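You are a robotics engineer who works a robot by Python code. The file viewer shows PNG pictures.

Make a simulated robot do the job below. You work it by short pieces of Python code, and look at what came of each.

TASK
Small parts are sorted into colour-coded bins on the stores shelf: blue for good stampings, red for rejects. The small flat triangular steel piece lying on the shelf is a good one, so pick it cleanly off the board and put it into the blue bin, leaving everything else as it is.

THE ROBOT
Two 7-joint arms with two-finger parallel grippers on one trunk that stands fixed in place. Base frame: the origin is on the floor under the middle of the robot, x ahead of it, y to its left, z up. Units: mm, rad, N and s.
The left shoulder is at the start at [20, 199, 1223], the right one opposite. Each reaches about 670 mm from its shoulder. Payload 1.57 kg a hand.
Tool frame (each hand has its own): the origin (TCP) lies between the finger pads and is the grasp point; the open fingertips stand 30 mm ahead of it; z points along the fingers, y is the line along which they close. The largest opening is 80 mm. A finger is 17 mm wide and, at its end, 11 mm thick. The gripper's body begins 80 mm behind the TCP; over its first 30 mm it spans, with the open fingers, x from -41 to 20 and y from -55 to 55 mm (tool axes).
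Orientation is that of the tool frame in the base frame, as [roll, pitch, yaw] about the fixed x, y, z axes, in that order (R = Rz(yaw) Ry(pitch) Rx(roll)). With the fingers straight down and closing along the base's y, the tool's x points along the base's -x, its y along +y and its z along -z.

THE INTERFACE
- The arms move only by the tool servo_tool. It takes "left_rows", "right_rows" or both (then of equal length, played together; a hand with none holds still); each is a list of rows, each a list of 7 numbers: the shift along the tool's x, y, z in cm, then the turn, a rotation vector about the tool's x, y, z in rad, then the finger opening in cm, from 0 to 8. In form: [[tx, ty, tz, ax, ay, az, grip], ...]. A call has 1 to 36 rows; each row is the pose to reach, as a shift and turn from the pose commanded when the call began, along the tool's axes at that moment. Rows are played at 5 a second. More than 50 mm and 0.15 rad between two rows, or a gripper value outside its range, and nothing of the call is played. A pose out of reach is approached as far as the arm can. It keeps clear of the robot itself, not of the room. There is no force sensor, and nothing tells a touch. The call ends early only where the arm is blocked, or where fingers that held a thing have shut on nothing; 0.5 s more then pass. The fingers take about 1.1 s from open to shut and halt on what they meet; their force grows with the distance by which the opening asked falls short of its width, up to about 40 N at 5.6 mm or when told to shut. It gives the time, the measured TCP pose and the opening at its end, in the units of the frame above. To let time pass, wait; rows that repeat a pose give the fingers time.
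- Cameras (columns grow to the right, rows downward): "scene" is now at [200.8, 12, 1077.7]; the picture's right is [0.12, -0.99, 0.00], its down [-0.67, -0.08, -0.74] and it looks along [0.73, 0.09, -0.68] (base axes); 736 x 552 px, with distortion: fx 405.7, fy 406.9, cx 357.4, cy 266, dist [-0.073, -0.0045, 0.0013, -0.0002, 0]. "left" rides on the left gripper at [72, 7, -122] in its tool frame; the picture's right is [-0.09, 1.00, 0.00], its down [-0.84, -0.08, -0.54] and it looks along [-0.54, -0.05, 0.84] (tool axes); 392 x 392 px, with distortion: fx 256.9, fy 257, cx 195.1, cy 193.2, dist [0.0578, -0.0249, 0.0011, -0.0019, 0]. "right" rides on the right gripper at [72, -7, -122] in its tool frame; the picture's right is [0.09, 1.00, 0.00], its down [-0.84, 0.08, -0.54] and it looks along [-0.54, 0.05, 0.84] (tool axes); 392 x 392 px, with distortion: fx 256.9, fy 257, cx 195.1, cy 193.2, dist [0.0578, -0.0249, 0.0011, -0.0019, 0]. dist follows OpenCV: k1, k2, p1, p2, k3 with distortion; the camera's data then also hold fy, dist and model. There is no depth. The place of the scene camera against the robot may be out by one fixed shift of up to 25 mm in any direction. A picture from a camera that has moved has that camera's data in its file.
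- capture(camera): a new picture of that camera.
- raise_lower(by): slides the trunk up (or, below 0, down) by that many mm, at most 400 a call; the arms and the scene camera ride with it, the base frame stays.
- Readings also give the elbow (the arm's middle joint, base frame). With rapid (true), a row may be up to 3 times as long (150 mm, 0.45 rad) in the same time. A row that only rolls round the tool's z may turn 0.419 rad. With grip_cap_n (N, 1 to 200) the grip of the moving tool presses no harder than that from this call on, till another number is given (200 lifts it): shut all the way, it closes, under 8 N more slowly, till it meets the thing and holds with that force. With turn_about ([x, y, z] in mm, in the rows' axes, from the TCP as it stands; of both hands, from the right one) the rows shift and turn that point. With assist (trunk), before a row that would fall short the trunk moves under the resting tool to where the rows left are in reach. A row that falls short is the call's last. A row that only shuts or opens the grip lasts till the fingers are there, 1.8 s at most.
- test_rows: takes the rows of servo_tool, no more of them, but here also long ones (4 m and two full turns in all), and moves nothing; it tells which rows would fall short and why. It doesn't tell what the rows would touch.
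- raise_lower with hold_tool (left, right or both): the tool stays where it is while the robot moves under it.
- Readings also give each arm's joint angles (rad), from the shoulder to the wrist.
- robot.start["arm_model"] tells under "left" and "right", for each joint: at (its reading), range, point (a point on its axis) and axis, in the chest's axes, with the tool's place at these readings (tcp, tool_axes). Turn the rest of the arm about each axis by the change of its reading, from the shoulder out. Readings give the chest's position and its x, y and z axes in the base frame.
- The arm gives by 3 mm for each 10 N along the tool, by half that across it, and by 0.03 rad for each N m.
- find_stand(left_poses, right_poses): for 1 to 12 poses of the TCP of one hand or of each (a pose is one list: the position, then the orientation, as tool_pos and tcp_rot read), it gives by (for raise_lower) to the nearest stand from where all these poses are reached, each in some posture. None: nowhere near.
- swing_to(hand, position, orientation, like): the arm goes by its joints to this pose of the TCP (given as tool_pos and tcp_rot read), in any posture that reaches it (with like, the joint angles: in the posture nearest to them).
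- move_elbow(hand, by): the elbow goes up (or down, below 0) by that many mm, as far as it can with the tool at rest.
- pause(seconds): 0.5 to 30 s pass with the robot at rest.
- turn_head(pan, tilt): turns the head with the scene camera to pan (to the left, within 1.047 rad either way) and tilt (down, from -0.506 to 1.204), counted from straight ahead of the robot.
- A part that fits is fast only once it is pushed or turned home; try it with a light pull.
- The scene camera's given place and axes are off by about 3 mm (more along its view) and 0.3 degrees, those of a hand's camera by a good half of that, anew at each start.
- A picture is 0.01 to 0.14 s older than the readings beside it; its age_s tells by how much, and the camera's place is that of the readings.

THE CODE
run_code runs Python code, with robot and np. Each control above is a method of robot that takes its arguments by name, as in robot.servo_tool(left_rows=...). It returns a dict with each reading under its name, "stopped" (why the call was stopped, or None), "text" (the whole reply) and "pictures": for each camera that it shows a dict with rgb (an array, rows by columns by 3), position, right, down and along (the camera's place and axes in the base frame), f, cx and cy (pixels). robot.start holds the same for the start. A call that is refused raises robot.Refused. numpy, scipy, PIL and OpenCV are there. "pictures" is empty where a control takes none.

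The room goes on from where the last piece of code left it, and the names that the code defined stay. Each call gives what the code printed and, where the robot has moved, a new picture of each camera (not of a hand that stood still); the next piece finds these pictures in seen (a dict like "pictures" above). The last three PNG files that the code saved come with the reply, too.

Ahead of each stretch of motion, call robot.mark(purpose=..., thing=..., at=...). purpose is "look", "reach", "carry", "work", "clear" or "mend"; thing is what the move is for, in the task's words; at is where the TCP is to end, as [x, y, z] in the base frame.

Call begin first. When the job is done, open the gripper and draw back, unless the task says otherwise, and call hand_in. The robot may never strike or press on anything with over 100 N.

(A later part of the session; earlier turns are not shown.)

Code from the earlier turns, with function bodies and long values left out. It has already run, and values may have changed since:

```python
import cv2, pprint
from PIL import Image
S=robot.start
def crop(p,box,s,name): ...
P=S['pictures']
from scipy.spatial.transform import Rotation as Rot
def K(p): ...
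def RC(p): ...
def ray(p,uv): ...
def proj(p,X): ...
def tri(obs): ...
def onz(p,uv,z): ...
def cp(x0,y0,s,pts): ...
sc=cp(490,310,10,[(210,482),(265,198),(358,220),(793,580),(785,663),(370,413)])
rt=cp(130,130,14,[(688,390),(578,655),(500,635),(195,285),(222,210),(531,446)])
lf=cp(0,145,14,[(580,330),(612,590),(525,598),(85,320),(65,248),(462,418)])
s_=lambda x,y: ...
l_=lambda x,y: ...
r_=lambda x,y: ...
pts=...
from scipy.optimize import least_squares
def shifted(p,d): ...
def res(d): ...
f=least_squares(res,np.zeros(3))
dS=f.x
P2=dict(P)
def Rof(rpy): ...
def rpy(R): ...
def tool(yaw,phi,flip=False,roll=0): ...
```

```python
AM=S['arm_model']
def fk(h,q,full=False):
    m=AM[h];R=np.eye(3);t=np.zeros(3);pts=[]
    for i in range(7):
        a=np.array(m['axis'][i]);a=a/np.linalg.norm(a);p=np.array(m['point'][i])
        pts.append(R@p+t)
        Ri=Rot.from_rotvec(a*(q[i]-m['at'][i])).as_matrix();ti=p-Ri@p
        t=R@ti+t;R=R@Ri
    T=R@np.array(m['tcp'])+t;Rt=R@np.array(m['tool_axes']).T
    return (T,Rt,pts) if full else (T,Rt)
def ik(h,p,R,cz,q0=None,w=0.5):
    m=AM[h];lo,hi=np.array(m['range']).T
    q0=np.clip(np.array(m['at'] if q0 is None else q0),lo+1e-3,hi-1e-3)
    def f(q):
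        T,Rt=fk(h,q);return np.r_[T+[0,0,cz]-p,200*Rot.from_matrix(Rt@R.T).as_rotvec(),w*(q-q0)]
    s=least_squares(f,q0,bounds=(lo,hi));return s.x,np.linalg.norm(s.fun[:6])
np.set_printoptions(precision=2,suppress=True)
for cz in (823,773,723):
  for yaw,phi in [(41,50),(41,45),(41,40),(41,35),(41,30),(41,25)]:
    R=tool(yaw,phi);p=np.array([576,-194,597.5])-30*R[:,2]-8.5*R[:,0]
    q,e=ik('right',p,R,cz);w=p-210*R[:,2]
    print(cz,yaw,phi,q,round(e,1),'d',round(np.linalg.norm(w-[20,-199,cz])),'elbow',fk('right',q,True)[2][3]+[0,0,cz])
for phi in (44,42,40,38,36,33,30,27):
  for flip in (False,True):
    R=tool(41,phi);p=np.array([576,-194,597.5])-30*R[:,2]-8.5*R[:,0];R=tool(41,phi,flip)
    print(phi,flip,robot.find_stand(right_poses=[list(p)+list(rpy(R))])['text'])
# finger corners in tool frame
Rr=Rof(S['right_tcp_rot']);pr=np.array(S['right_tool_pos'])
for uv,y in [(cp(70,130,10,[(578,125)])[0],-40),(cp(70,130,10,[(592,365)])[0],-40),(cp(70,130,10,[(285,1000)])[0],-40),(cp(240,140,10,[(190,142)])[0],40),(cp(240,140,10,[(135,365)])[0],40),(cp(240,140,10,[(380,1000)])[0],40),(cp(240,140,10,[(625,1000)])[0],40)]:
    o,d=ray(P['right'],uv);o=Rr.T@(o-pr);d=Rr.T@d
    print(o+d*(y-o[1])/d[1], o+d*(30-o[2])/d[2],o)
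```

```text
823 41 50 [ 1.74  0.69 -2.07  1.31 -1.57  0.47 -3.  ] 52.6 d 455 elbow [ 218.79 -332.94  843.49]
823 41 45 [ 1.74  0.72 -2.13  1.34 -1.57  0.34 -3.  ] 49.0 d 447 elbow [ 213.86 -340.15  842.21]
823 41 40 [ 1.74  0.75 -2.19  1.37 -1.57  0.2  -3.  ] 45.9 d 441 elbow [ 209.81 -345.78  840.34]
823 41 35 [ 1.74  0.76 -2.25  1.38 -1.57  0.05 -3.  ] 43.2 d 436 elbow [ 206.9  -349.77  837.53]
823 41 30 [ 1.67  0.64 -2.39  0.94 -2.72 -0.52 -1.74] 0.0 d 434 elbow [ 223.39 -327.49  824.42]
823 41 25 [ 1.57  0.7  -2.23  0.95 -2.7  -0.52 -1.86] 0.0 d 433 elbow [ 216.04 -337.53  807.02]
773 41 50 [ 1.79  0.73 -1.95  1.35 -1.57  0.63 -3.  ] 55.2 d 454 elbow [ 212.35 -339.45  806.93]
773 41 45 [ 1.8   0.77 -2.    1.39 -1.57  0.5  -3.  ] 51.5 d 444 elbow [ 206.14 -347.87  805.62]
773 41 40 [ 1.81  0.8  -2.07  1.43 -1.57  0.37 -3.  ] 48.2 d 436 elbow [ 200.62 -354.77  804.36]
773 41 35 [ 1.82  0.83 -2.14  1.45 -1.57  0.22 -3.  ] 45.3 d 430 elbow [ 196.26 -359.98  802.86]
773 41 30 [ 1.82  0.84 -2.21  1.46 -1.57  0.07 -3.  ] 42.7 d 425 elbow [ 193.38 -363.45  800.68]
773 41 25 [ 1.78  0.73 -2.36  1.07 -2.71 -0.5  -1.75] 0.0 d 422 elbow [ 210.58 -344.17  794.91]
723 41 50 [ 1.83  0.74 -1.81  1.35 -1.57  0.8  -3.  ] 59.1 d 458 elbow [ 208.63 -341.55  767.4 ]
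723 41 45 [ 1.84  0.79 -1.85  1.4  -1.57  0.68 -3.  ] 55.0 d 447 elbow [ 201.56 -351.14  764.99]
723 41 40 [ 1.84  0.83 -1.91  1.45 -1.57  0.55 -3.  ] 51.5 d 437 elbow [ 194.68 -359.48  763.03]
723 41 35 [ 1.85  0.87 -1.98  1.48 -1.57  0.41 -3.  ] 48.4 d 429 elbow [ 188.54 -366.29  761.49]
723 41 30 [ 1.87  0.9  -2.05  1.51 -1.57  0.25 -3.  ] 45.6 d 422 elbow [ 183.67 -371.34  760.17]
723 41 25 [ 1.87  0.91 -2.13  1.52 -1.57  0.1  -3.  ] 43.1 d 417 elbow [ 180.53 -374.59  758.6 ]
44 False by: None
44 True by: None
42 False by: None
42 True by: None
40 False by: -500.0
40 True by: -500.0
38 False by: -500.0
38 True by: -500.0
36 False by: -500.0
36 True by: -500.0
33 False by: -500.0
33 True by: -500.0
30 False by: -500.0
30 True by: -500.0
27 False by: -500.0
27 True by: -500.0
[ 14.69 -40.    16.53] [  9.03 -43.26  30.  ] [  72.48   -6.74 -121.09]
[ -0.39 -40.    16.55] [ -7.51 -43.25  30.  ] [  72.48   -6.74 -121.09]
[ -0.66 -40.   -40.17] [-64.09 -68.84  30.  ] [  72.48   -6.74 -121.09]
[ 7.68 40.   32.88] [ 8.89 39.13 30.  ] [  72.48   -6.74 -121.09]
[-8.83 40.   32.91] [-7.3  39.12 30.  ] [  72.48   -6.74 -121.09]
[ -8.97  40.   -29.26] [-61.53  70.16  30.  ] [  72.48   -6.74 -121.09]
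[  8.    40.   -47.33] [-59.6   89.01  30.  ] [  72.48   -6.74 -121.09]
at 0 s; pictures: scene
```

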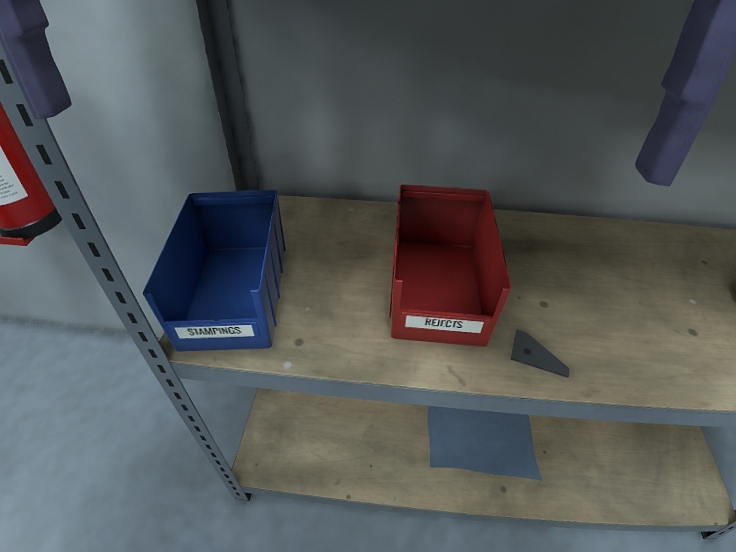

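```python
from scipy.spatial.transform import Slerp
def rows_from(p0,R0,poses):
    return [list(R0.T@(p-p0)/10)+list(Rot.from_matrix(R0.T@R).as_rotvec())+[float(g)] for p,R,g in poses]
def steps(p0,R0,poses):
    a=[(p0,R0,0)]+list(poses)
    return max(np.linalg.norm(a[i+1][0]-a[i][0]) for i in range(len(a)-1)),max(Rot.from_matrix(a[i][1].T@a[i+1][1]).magnitude() for i in range(len(a)-1))
def ease(n,r=0.2):
    t=(np.arange(n)+.5)/n;v=np.minimum(1,np.minimum(t,1-t)/r);return np.cumsum(v)/v.sum()
def swingtwist(R0,R1,n_s,n_t,sign=None):
    z0,z1=R0[:,2],R1[:,2];ax=np.cross(z0,z1);an=np.arctan2(np.linalg.norm(ax),z0@z1);ax=ax/max(np.linalg.norm(ax),1e-9)
    Rs=Rot.from_rotvec(ax*an).as_matrix()@R0;tw=Rot.from_matrix(Rs.T@R1).as_rotvec()[2]
    if sign and tw*sign<0: tw+=sign*2*np.pi
    return Rot.from_rotvec(ax*an*n_s).as_matrix()@R0@Rot.from_rotvec([0,0,tw*n_t]).as_matrix()
Rg=tool(41,30,True);pg=np.array([577,-193,597.5])-30*Rg[:,2]+8.5*Rg[:,0]
ppre=pg-35*Rg[:,2]+[0,0,45]
print(pg,ppre)
for drop in (400,450):
    p0=pr-[0,0,drop];poses=[]
    for s in ease(26):
        poses.append((p0+(ppre-p0)*s+np.array([0,0,25*np.sin(np.pi*s)]),swingtwist(Rr,Rg,s,s),8))
    poses+= [(ppre+(pg-ppre)*s,Rg,8) for s in (.5,1)]
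    print(steps(p0,Rr,poses))
    print(robot.test_rows(right_rows=rows_from(p0,Rr,poses))['text'])
    q=None
    for i,(p,R,g) in enumerate(poses):
        q,e=ik('right',p,R,1223-drop,q)
        if i%3==0: print(q,round(e,1),fk('right',q,True)[2][3]+[0,0,1223-drop],p-210*R[:,2])
```

```text
[ 560.6  -207.26  619.86] [ 537.72 -227.14  682.36]
(np.float64(34.73110997362451), 0.12692531281963304)
every row is in reach
[ 1.33  0.59 -1.16  1.61 -1.77  1.84 -2.18] 0.0 [ 228.22 -312.71  783.07] [ 373.68 -153.56  837.81]
[ 1.33  0.63 -1.12  1.62 -1.77  1.8  -2.05] 0.0 [ 223.72 -321.02  784.42] [ 373.57 -168.72  846.37]
[ 1.31  0.7  -1.04  1.62 -1.79  1.71 -1.8 ] 0.0 [ 214.52 -335.36  784.99] [ 373.59 -198.62  859.07]
[ 1.27  0.75 -0.95  1.6  -1.8   1.61 -1.55] 0.0 [ 204.93 -347.37  782.23] [ 374.39 -229.25  864.77]
[ 1.22  0.8  -0.87  1.56 -1.79  1.48 -1.3 ] 0.0 [ 195.84 -356.29  775.94] [ 376.5  -258.72  861.52]
[ 1.14  0.82 -0.78  1.51 -1.78  1.33 -1.07] 0.0 [ 188.01 -361.63  766.44] [ 380.41 -286.63  849.1 ]
[ 1.06  0.82 -0.7   1.42 -1.73  1.19 -0.88] 0.0 [ 182.77 -362.36  754.5 ] [ 386.56 -312.59  828.44]
[ 0.99  0.78 -0.61  1.29 -1.65  1.06 -0.73] 0.0 [ 182.04 -357.36  742.13] [ 394.9  -335.25  802.76]
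[ 0.97  0.75 -0.57  1.2  -1.6   1.01 -0.69] 0.0 [ 183.93 -352.27  736.34] [ 400.1  -345.78  788.35]
[ 0.94  0.58 -0.58  0.94 -1.59  0.9  -0.9 ] 0.0 [ 201.16 -317.96  718.54] [ 423.34 -326.57  724.86]
(np.float64(34.73110997362451), 0.12692531281963304)
every row is in reach
[ 1.33  0.59 -1.16  1.61 -1.76  1.84 -2.18] 0.0 [ 228.25 -312.69  733.18] [ 373.68 -153.56  788.04]
[ 1.34  0.63 -1.12  1.62 -1.77  1.81 -2.05] 0.0 [ 224.23 -320.71  736.18] [ 373.57 -168.72  800.06]
[ 1.34  0.69 -1.03  1.61 -1.77  1.74 -1.8 ] 0.0 [ 216.23 -334.23  740.06] [ 373.59 -198.62  819.65]
[ 1.32  0.74 -0.94  1.58 -1.78  1.65 -1.54] 0.0 [ 208.28 -345.24  740.73] [ 374.39 -229.25  832.57]
[ 1.28  0.78 -0.86  1.54 -1.77  1.54 -1.29] 0.0 [ 201.12 -353.35  737.69] [ 376.5  -258.72  836.52]
[ 1.23  0.8  -0.77  1.48 -1.75  1.42 -1.06] 0.0 [ 195.22 -358.46  731.2 ] [ 380.41 -286.63  831.31]
[ 1.17  0.81 -0.69  1.4  -1.72  1.28 -0.84] 0.0 [ 191.44 -359.91  722.13] [ 386.56 -312.59  817.86]
[ 1.11  0.78 -0.61  1.29 -1.66  1.16 -0.67] 0.0 [ 191.15 -356.86  712.5 ] [ 394.9  -335.25  799.06]
[ 1.09  0.76 -0.57  1.22 -1.62  1.11 -0.59] 0.0 [ 192.73 -353.33  708.03] [ 400.1  -345.78  788.11]
[ 1.02  0.63 -0.59  1.04 -1.64  0.98 -0.75] 0.0 [ 204.25 -327.23  686.47] [ 423.34 -326.57  724.86]
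at 0 s; pictures: scene
```

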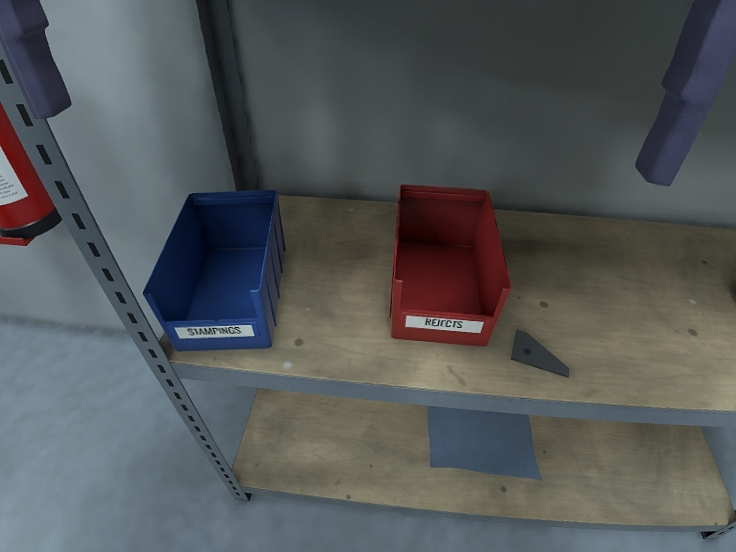

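```python
robot.mark(purpose="look",thing="stores shelf",at=list(pr))
r1=robot.turn_head(pan=0.0,tilt=0.1)
print(r1['text'])
```

```text
time: 1.4
left_tool_pos: [372.4, 221.3, 1045.0]
left_tcp_rot: [-3.141, 0.0, 3.141]
left_finger_gap: 80.0
left_joint angles: [1.192, 0.716, -0.874, 1.625, 1.285, -2.011, 0.745]
left_elbow: [206.4, 341.9, 1167.6]
right_tool_pos: [373.9, -152.0, 1027.2]
right_tcp_rot: [3.139, 0.001, -3.141]
right_finger_gap: 80.2
right_joint angles: [1.33, 0.593, -1.169, 1.609, -1.766, 1.838, -2.192]
right_elbow: [225.8, -313.2, 1181.8]
trunk travel left (down, up): [-598.0, 642.0]
chest position: [0.5, -0.2, 1223.0]
chest axes: [[1.0, 0.0, 0.0], [0.0, 1.0, 0.0], [0.0, 0.0, 1.0]]
head pan, tilt: [0.0, 0.101]
at 1 s; pictures: scene
```

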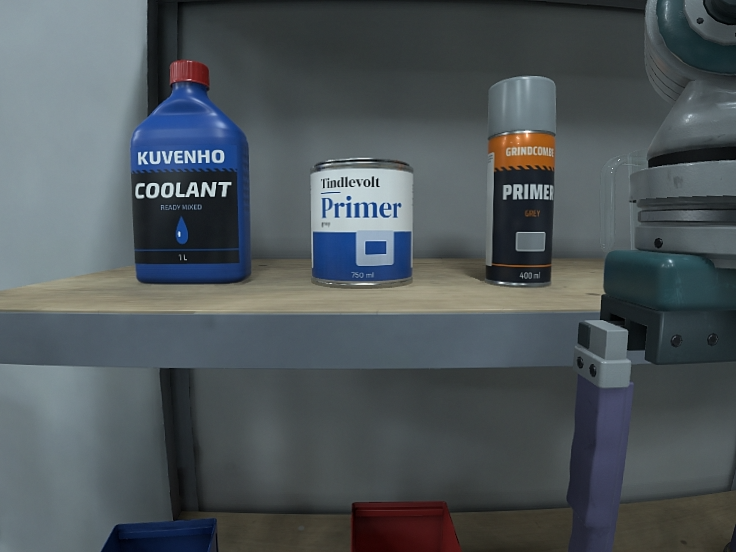

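```python
V1=dict(seen)
s1=shifted(seen['scene'],dS);print(s1['position'],s1['along'])
for uv in [(357,314),(357,369)]:
    o,d=ray(s1,uv);print(o+d*(495-o[0])/d[0])
Image.fromarray(s1['rgb']).crop((536,0,736,552)).resize((400,1104),Image.BICUBIC).save('a.png')
```

```text
[ 217.11   -7.08 1157.54] [ 0.99  0.   -0.1 ]
[ 495.     -6.64 1095.79]
[ 495.     -6.64 1056.11]
at 1 s; pictures: a.png
```

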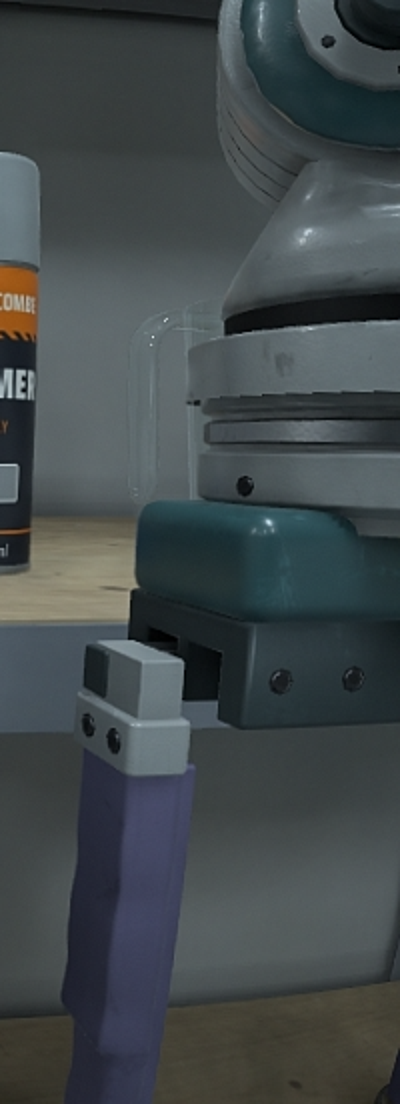

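```python
def pose(r,h): return np.array(r[h+'_tool_pos'],float),Rof(r[h+'_tcp_rot'])
ppre=pg-30*Rg[:,2]+[0,0,25]
robot.mark(purpose="reach",thing="triangular steel piece",at=[float(v) for v in ppre])
r2=robot.raise_lower(by=-400)
print(r2['text'])
V2={c:robot.capture(camera=c)['pictures'][c] for c in ('scene','left','right')}
p0,R0=pose(r2,'right')
if r2['stopped'] is None and abs(p0[2]-627)<10:
    poses=[(p0+(ppre-p0)*s+np.array([0,0,22*np.sin(np.pi*s)]),swingtwist(R0,Rg,s,s),8) for s in ease(24)]
    print(steps(p0,R0,poses))
    rows=rows_from(p0,R0,poses)
    t=robot.test_rows(right_rows=rows)['text'];print(t)
    if 'every row' in t:
        r3=robot.servo_tool(right_rows=rows);print(r3['text'])
Image.fromarray(np.hstack([V2['left']['rgb'],V2['right']['rgb']])).resize((1568,784),Image.BICUBIC).save('a.png')
```

```text
time: 6.9
left_tool_pos: [372.7, 220.2, 645.0]
left_tcp_rot: [-3.141, 0.0, 3.141]
left_finger_gap: 80.0
left_joint angles: [1.197, 0.716, -0.878, 1.627, 1.288, -2.011, 0.749]
left_elbow: [207.8, 339.3, 767.2]
right_tool_pos: [372.5, -153.9, 626.9]
right_tcp_rot: [3.139, 0.001, -3.141]
right_finger_gap: 80.2
right_joint angles: [1.33, 0.593, -1.166, 1.611, -1.766, 1.84, -2.192]
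right_elbow: [226.1, -312.4, 783.0]
trunk travel left (down, up): [-198.0, 1042.0]
chest position: [0.0, 0.7, 823.1]
chest axes: [[1.0, 0.0, 0.0], [0.0, 1.0, 0.0], [0.0, 0.0, 1.0]]
head pan, tilt: [0.0, 0.101]
(np.float64(10.675507098271385), 0.13749148279873744)
every row is in reach
time: 12.0
left_tool_pos: [372.9, 222.0, 645.1]
left_tcp_rot: [-3.141, 0.0, 3.141]
left_finger_gap: 80.0
left_joint angles: [1.194, 0.717, -0.878, 1.627, 1.286, -2.007, 0.747]
left_elbow: [207.8, 339.3, 767.2]
right_tool_pos: [541.2, -224.3, 659.3]
right_tcp_rot: [-3.138, -1.044, 0.706]
right_finger_gap: 80.2
right_joint angles: [0.974, 0.752, -0.682, 1.14, -1.51, 0.911, -0.745]
right_elbow: [187.0, -351.8, 736.5]
right joints allow a turn about the tool's z of: [3.665, -2.269]
trunk travel left (down, up): [-198.0, 1042.0]
chest position: [-0.0, 0.0, 824.1]
chest axes: [[1.0, 0.0, 0.0], [0.0, 1.0, 0.0], [0.0, 0.0, 1.0]]
head pan, tilt: [0.0, 0.101]
at 12 s; pictures: scene, right, left, a.png
```

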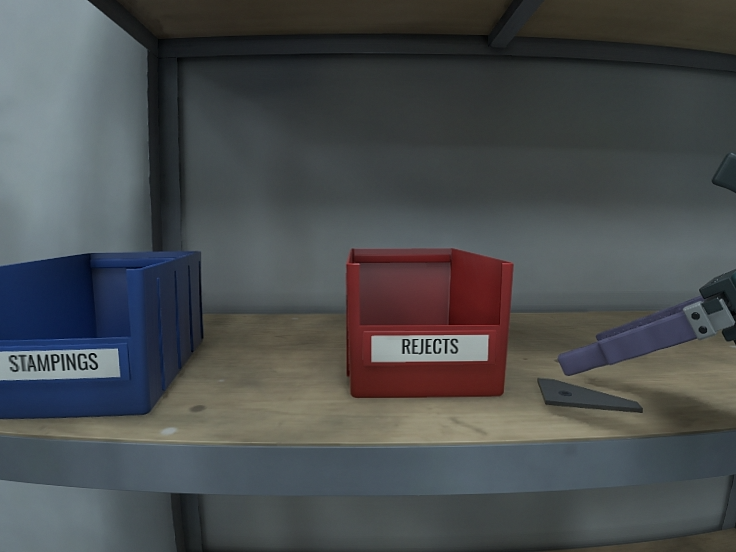

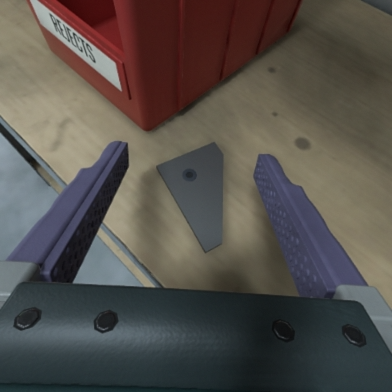

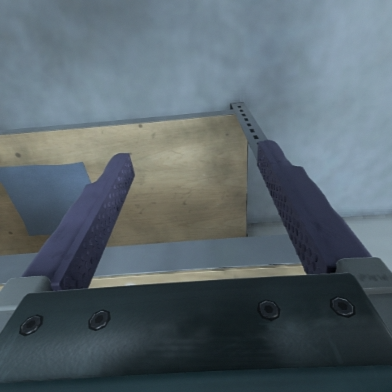

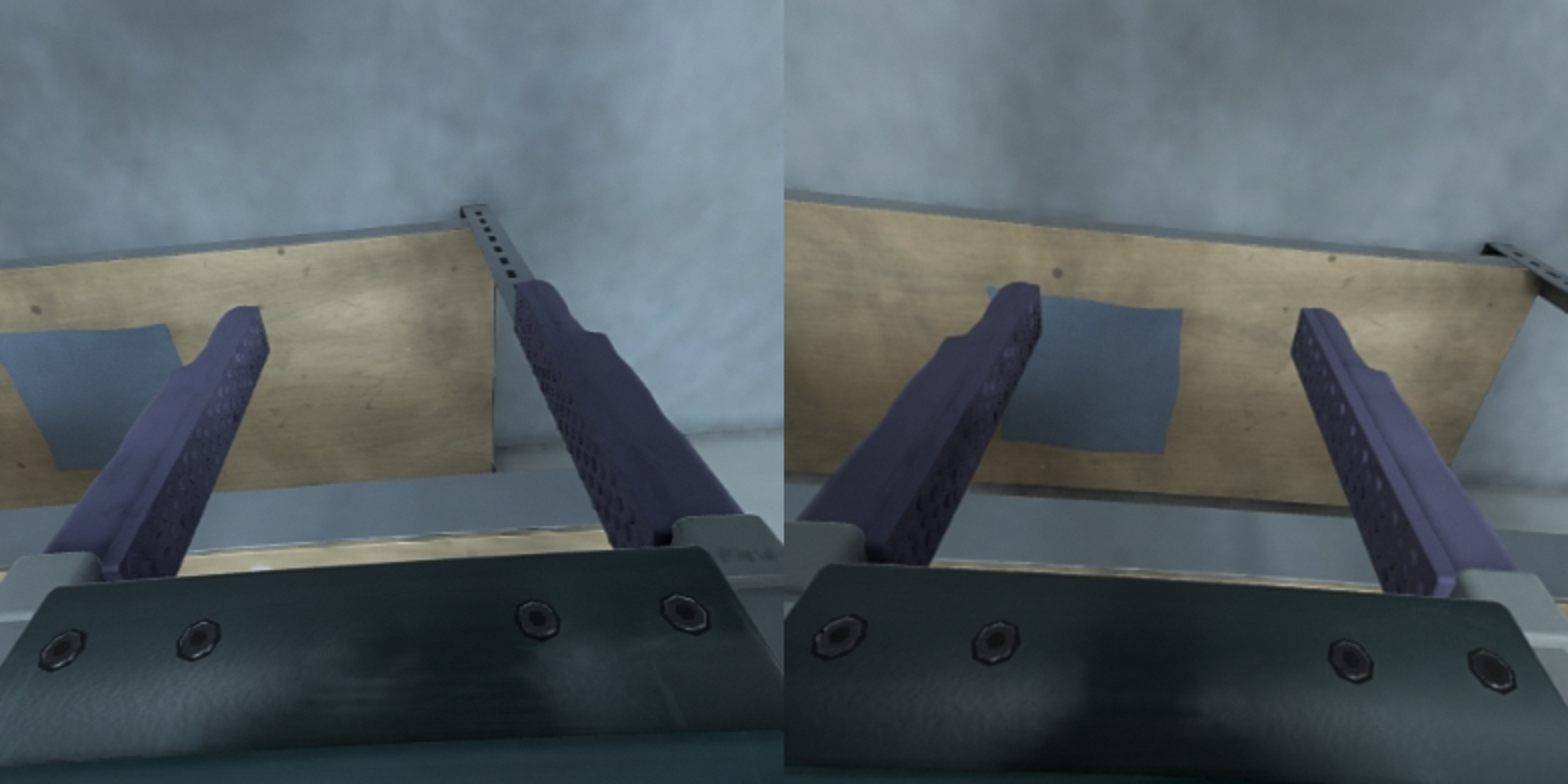

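```python
def cap(c,n=6):
    ps=[robot.capture(camera=c)['pictures'][c] for _ in range(n)]
    p=dict(ps[-1]);p['rgbf']=np.mean([q['rgb'].astype(float) for q in ps],0);p['rgb']=np.clip(p['rgbf']+.5,0,255).astype(np.uint8)
    return p
V3={c:cap(c) for c in ('scene','right')}
def crop(p,box,s,name,g=1.0,marks=None):
    a=(255*(p['rgb']/255.)**g).astype(np.uint8)
    im=Image.fromarray(a).crop(box); im=np.array(im.resize((im.width*s,im.height*s),Image.BICUBIC))
    if marks is not None:
        for u,v in marks:
            cv2.circle(im,(int(round((u+.5-box[0])*s)),int(round((v+.5-box[1])*s))),3,(255,255,0),-1)
    Image.fromarray(im).save(name)
crop(V3['scene'],(530,335,650,425),10,'a.png',.7)
crop(V3['right'],(120,130,270,260),8,'b.png',.7)
crop(V2['scene'],(530,360,650,425),10,'c.png',.7)
for v in (V2,V3): print(v['scene']['position'],v['scene']['along'])
```

```text
[216.8   0.  750.1] [ 0.99  0.   -0.1 ]
[216.8   0.1 750.8] [ 0.99  0.   -0.1 ]
at 12 s; pictures: a.png, b.png, c.png
```

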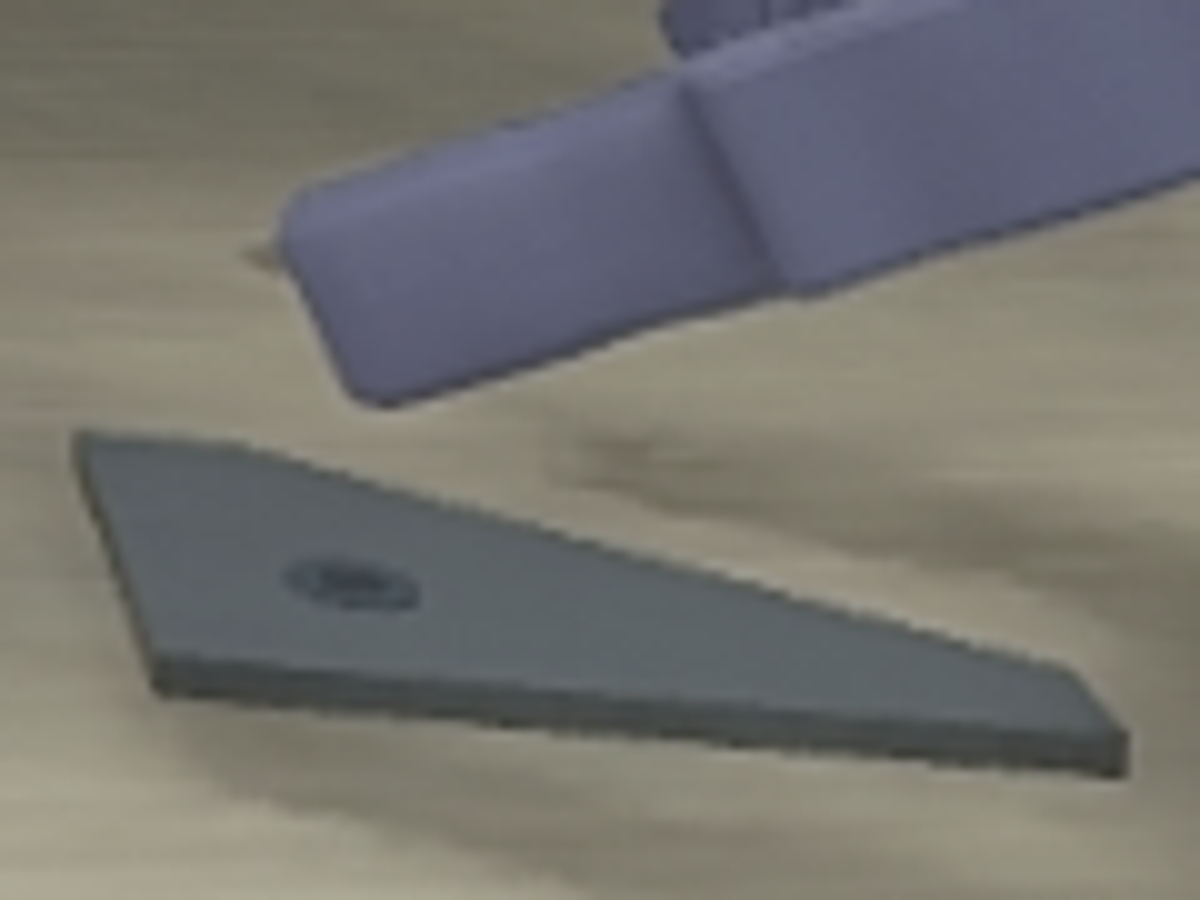

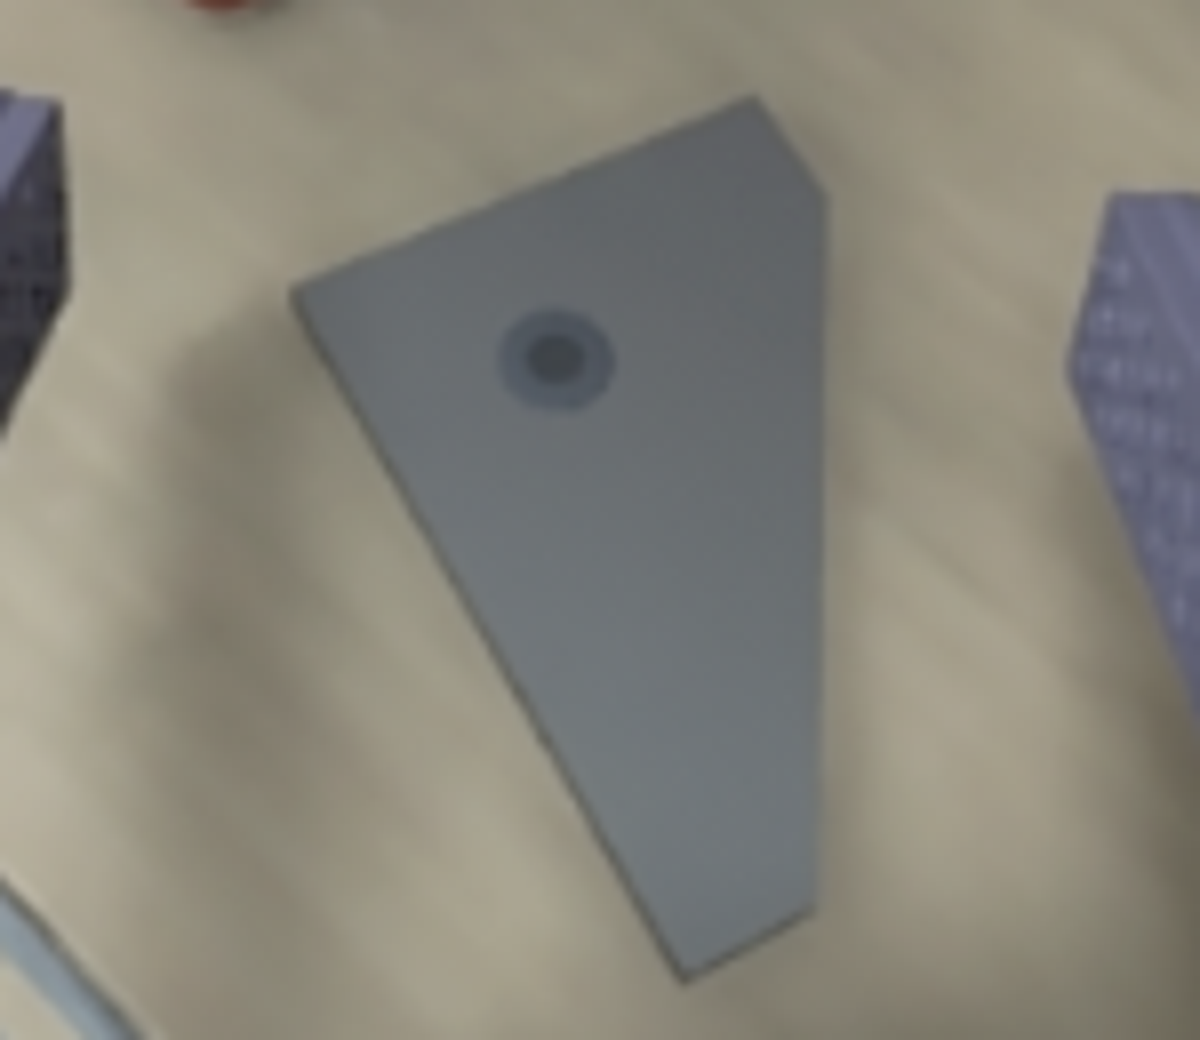

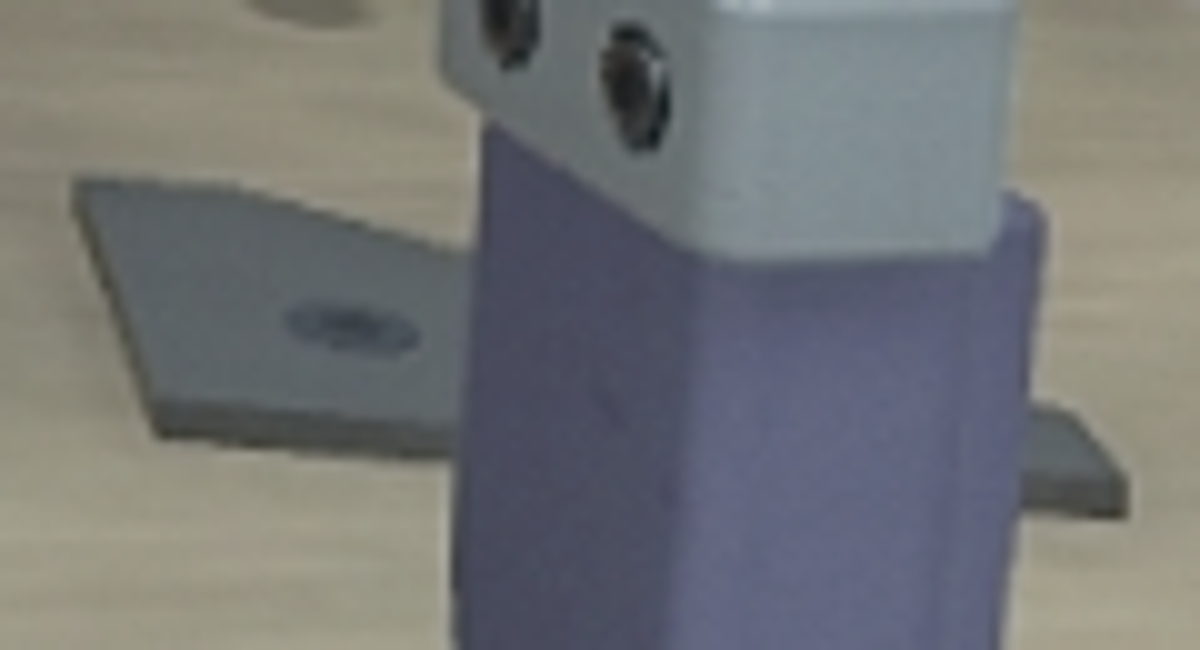

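```python
# views: (camera, picture, readings, observations)
def named(names,uvs): return dict(zip(names,uvs))
N=['p0','p1','p2','p3','p4','p5']
fingR=named(['R-+','R--','R++','R+-'],cp(120,130,8,[(60,99),(72,292),(1112,192),(1066,372)]))
views=[]
for c in ('scene','left','right'):
    views.append([c,P[c],0,{n:o[c] for n,o in pts.items() if c in o and n not in('bluelipR',)}])
o3r=named(N,cp(120,130,8,[(291,288),(755,95),(828,194),(817,902),(687,975),(556,360)]));o3r.update(fingR)
o3s=named(N+['b0','b4'],cp(530,335,10,[(160,652),(77,431),(245,443),(1068,666),(1131,733),(352,583),(158,693),(1127,778)]))
views+=[['right',V3['right'],1,o3r],['scene',V3['scene'],1,o3s]]
states=[S,r3]
X0={n:tri([(P2[c],uv) for c,uv in o.items()])[0] for n,o in pts.items() if n[0]!='p' and n!='bluelipR'}
XY0=np.array([[558.9,-173.7],[610.5,-189.6],[608.1,-203.3],[548.4,-254.5],[534.3,-249.8],[571.9,-199.]])
CI={'scene':0,'left':1,'right':2}
def unpack(x):
    i=0;d={}
    d['cam']=x[:18].reshape(3,6);d['dS']=x[18:21];d['xy']=x[21:33].reshape(6,2);d['zb'],d['t'],d['fy'],d['fx']=x[33:37];i=37
    d['st']=x[i:i+18*len(states)].reshape(len(states),3,6);i+=18*len(states)
    d['X']=dict(zip(X0,x[i:].reshape(-1,3)));return d
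def hand(d,k,h):
    p,R=pose(states[k],h);e=d['st'][k,CI[h]];return p+e[:3],Rot.from_rotvec(e[3:]/1000).as_matrix()@R
def camfix(d,c,p,k=None):
    q=dict(p);R=RC(p);pos=np.array(p['position'],float);e=d['cam'][CI[c]]
    pos=pos+R@e[:3];R=R@Rot.from_rotvec(e[3:]/1000).as_matrix()
    if c=='scene':
        pos=pos+d['dS']+(d['st'][k,0,:3] if k is not None else 0)
    elif k is not None:
        p0,R0=pose(states[k],c);p1,R1=hand(d,k,c);pos=p1+R1@R0.T@(pos-p0);R=R1@R0.T@R
    q['position']=pos;q['right'],q['down'],q['along']=R.T;return q
def point(d,n,k):
    if n[0]=='p' and len(n)==2: return np.r_[d['xy'][int(n[1])],d['zb']+d['t']]
    if n[0]=='b' and len(n)==2: return np.r_[d['xy'][int(n[1])],d['zb']]
    if n[0] in 'RL' and len(n)==3:
        h='right' if n[0]=='R' else 'left';p,R=hand(d,k,h);sy=1 if n[1]=='+' else -1;sx=1 if n[2]=='+' else -1
        return p+R@[sx*(8.5+d['fx']),sy*(states[k][h+'_finger_gap']/2+d['fy']),30]
    return d['X'][n]
def resid(x,show=False):
    d=unpack(x);r=[]
    for c,p,k,o in views:
        q=camfix(d,c,p,k);ns=list(o);e=proj(q,[point(d,n,k) for n in ns])-np.array([o[n] for n in ns])
        sg=np.array([0.3 if (k>0 and len(n)<=3) or n in('p5','white','dark') else 0.6 for n in ns])
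        r+=list((e/sg[:,None]).ravel())
        if show: print(c,k,{n:tuple(np.round(v,1).tolist()) for n,v in zip(ns,e) if len(n)<=3})
    r+=list((d['cam']/np.array([[2,2,3.5,4,4,4],[1.2,1.2,2,2.5,2.5,2.5],[1.2,1.2,2,2.5,2.5,2.5]])).ravel())+list(d['dS']/12)
    r+=list((d['st']/np.array([[.5,.5,.5,1,1,1],[.7,.7,.5,1.5,1.5,1.5],[.7,.7,.5,1.5,1.5,1.5]])).ravel())+[d['fy']/.5,d['fx']/.4]
    r+=[(d['X'][n][2]-d['zb'])/.2 for n in d['X'] if n in('white','dark','whiteback') or n.startswith('spot')]
    return np.array(r)
def solve():
    x0=np.r_[np.zeros(18),dS,XY0.ravel(),597,4,0,0,np.zeros(18*len(states)),np.array(list(X0.values())).ravel()]
    f=least_squares(resid,x0,loss='soft_l1',f_scale=2);d=unpack(f.x);resid(f.x,True)
    C=np.linalg.inv(f.jac.T@f.jac);print('cost',f.cost,'zb',d['zb'],'+-',np.sqrt(C[33,33]),'t',d['t'],'f',d['fy'],d['fx']);print(d['cam'],d['dS']);print(d['xy']);print(d['st'][-1]);return d
D=solve()
xy=D['xy'];print([np.linalg.norm(xy[i]-xy[(i+1)%5]).round(1) for i in range(5)])
a=xy[2]-xy[3];a/=np.linalg.norm(a);print('hyp yaw',np.degrees(np.arctan2(a[1],a[0])))
c_=np.array([a[1],-a[0]]);print((xy-xy[0])@np.array([a,c_]).T)
q=camfix(D,'scene',V3['scene'],1);p,R=hand(D,1,'right')
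crop(V3['scene'],(530,325,650,425),10,'a.png',.7,proj(q,[p+R@[sx*8.5,y,z] for sx in(-1,1) for y in (-40,-51,40) for z in (30,0,-30)]))
```

```text
scene 0 {'p0': (0.2, -0.5), 'p1': (-0.0, -0.3), 'p2': (0.8, 0.4), 'p3': (-0.4, 0.3), 'p4': (0.1, -0.1), 'p5': (-0.1, 0.1)}
left 0 {'p0': (-0.6, 0.5), 'p1': (-0.2, 1.0), 'p2': (-0.5, -0.6), 'p3': (-0.1, 0.1), 'p4': (0.0, 0.1), 'p5': (0.2, -0.2)}
right 0 {'p0': (-0.1, -0.3), 'p1': (-0.1, 0.2), 'p2': (-0.6, -0.4), 'p3': (0.1, 0.0), 'p4': (-0.3, 0.0), 'p5': (0.2, 0.0)}
right 1 {'p0': (-0.1, -0.1), 'p1': (-0.2, -0.1), 'p2': (0.1, 0.3), 'p3': (0.0, -0.3), 'p4': (-0.0, 0.2), 'p5': (0.2, -0.0), 'R-+': (0.1, -0.0), 'R--': (-0.0, -0.1), 'R++': (-0.1, 0.0), 'R+-': (0.0, 0.4)}
scene 1 {'p0': (0.1, 0.0), 'p1': (0.2, -0.2), 'p2': (-0.8, -0.2), 'p3': (0.3, 0.2), 'p4': (-0.1, 0.1), 'p5': (0.1, 0.1), 'b0': (-0.0, 0.1), 'b4': (-0.2, -0.1)}
cost 26.343169385766046 zb 598.3509983242249 +- 1.6306861035370666 t 3.904837707164003 f 0.3886484690899602 -0.3666096951261485
[[-0.07  1.18 -0.07 -0.7   2.72  3.3 ]
 [ 0.29  0.6  -0.09 -1.41 -0.38  0.99]
 [ 1.55  2.5   3.29  0.78 -0.19  0.88]] [ 4.26 -5.4   6.56]
[[ 558.36 -172.54]
 [ 611.3  -188.65]
 [ 607.06 -203.2 ]
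 [ 548.2  -252.38]
 [ 534.94 -248.66]
 [ 571.72 -197.25]]
[[ 0.11  0.28 -0.01 -0.    0.   -0.  ]
 [ 0.    0.   -0.    0.   -0.    0.  ]
 [ 0.28  0.13  0.09  0.09  0.03  0.13]]
[np.float64(55.3), np.float64(15.2), np.float64(76.7), np.float64(13.8), np.float64(79.6)]
hyp yaw 39.87699505827932
[[  0.     0.  ]
 [ 30.3   46.3 ]
 [ 17.72  54.75]
 [-58.98  54.75]
 [-66.78  43.4 ]
 [ -5.59  27.52]]
at 12 s; pictures: a.png
```

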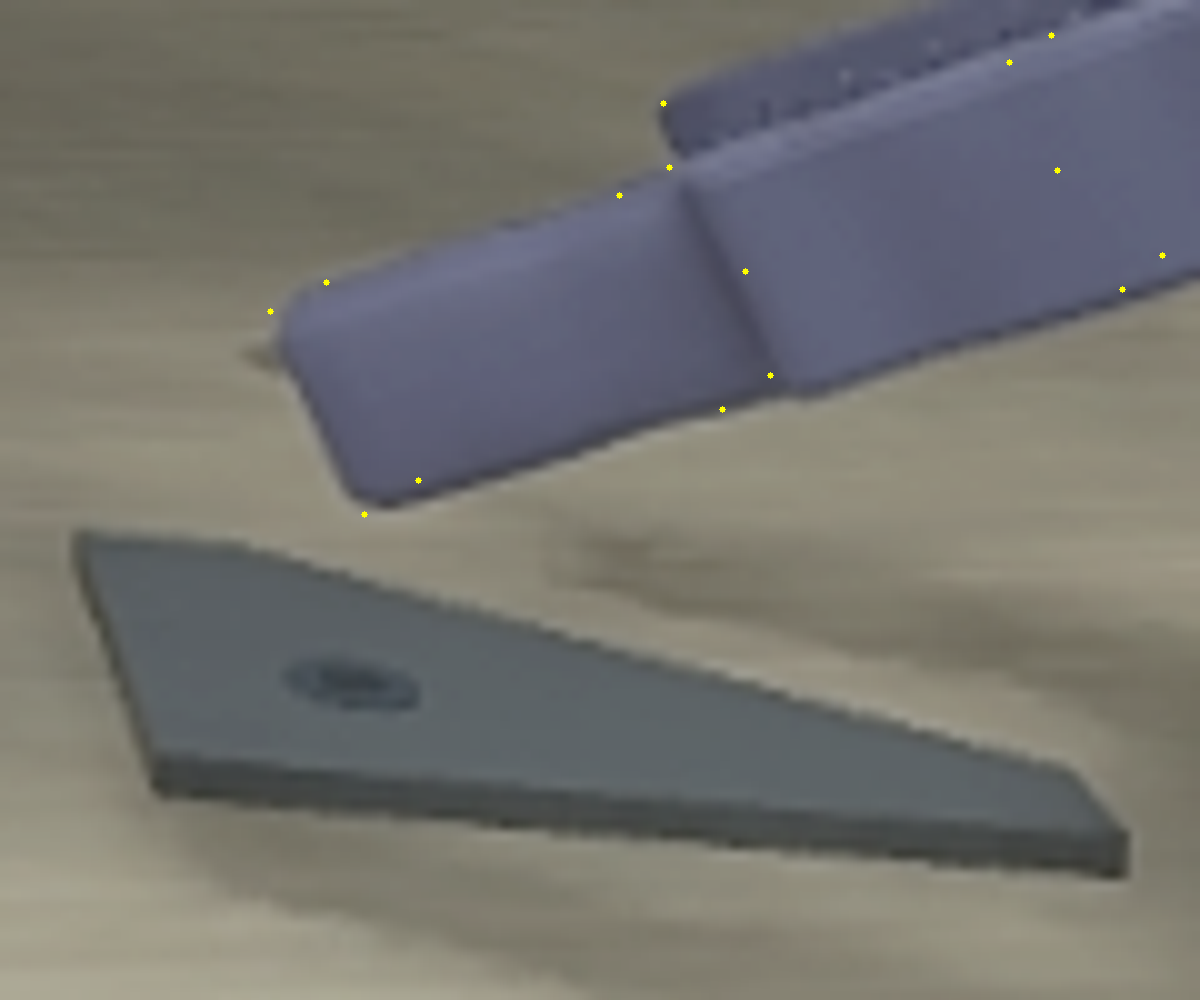

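```python
def grasp_pose(D,h,s=2.2):
    xy=D['xy'];a=xy[2]-xy[3];a/=np.linalg.norm(a);c=np.array([a[1],-a[0]])
    R=tool(np.degrees(np.arctan2(a[1],a[0])),30,True)
    w=(xy[2]-xy[0])@c
    return np.r_[xy[0]+s*a+w/2*c,D['zb']+h]-R@[-8.5,0,30],R
def line(p0,R0,g0,p1,R1,g1,n,r=0.3):
    sl=Slerp([0,1],Rot.from_matrix([R0,R1]))
    return [(p0+(p1-p0)*s,sl(min(s,1)).as_matrix(),g0+(g1-g0)*s) for s in ease(n,r)]
p0,R0=hand(D,1,'right');p1,R1=grasp_pose(D,6)
print(p1)
robot.mark(purpose="reach",thing="triangular steel piece",at=[float(v) for v in grasp_pose(D,0.4)[0]])
poses=line(p0,R0,8,p1,R1,6.8,7)
poses=[(p,R,g) for (p,R,_),g in zip(poses,[7.6,7.2,6.8,6.8,6.8,6.8,6.8])]
r4=robot.servo_tool(right_rows=rows_from(p0,R0,poses));print(r4['text'])
V4={c:cap(c) for c in ('scene','right')}
crop(V4['scene'],(520,360,650,425),10,'a.png',.7)
crop(V4['right'],(120,130,270,290),7,'b.png',.7)
```

```text
[ 560.93 -206.07  626.71]
time: 13.8
left_tool_pos: [372.9, 221.9, 645.1]
left_tcp_rot: [-3.141, 0.0, 3.141]
left_finger_gap: 80.0
left_joint angles: [1.194, 0.717, -0.878, 1.627, 1.286, -2.007, 0.747]
left_elbow: [207.8, 339.3, 767.2]
right_tool_pos: [562.2, -205.5, 626.9]
right_tcp_rot: [3.136, -1.05, 0.708]
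right_finger_gap: 68.2
right_joint angles: [0.981, 0.621, -0.696, 0.962, -1.515, 0.845, -0.866]
right_elbow: [201.3, -324.7, 723.9]
right joints allow a turn about the tool's z of: [3.84, -2.094]
trunk travel left (down, up): [-198.0, 1042.0]
chest position: [-0.0, 0.0, 824.1]
chest axes: [[1.0, 0.0, 0.0], [0.0, 1.0, 0.0], [0.0, 0.0, 1.0]]
head pan, tilt: [0.0, 0.101]
at 14 s; pictures: scene, right, a.png, b.png
```

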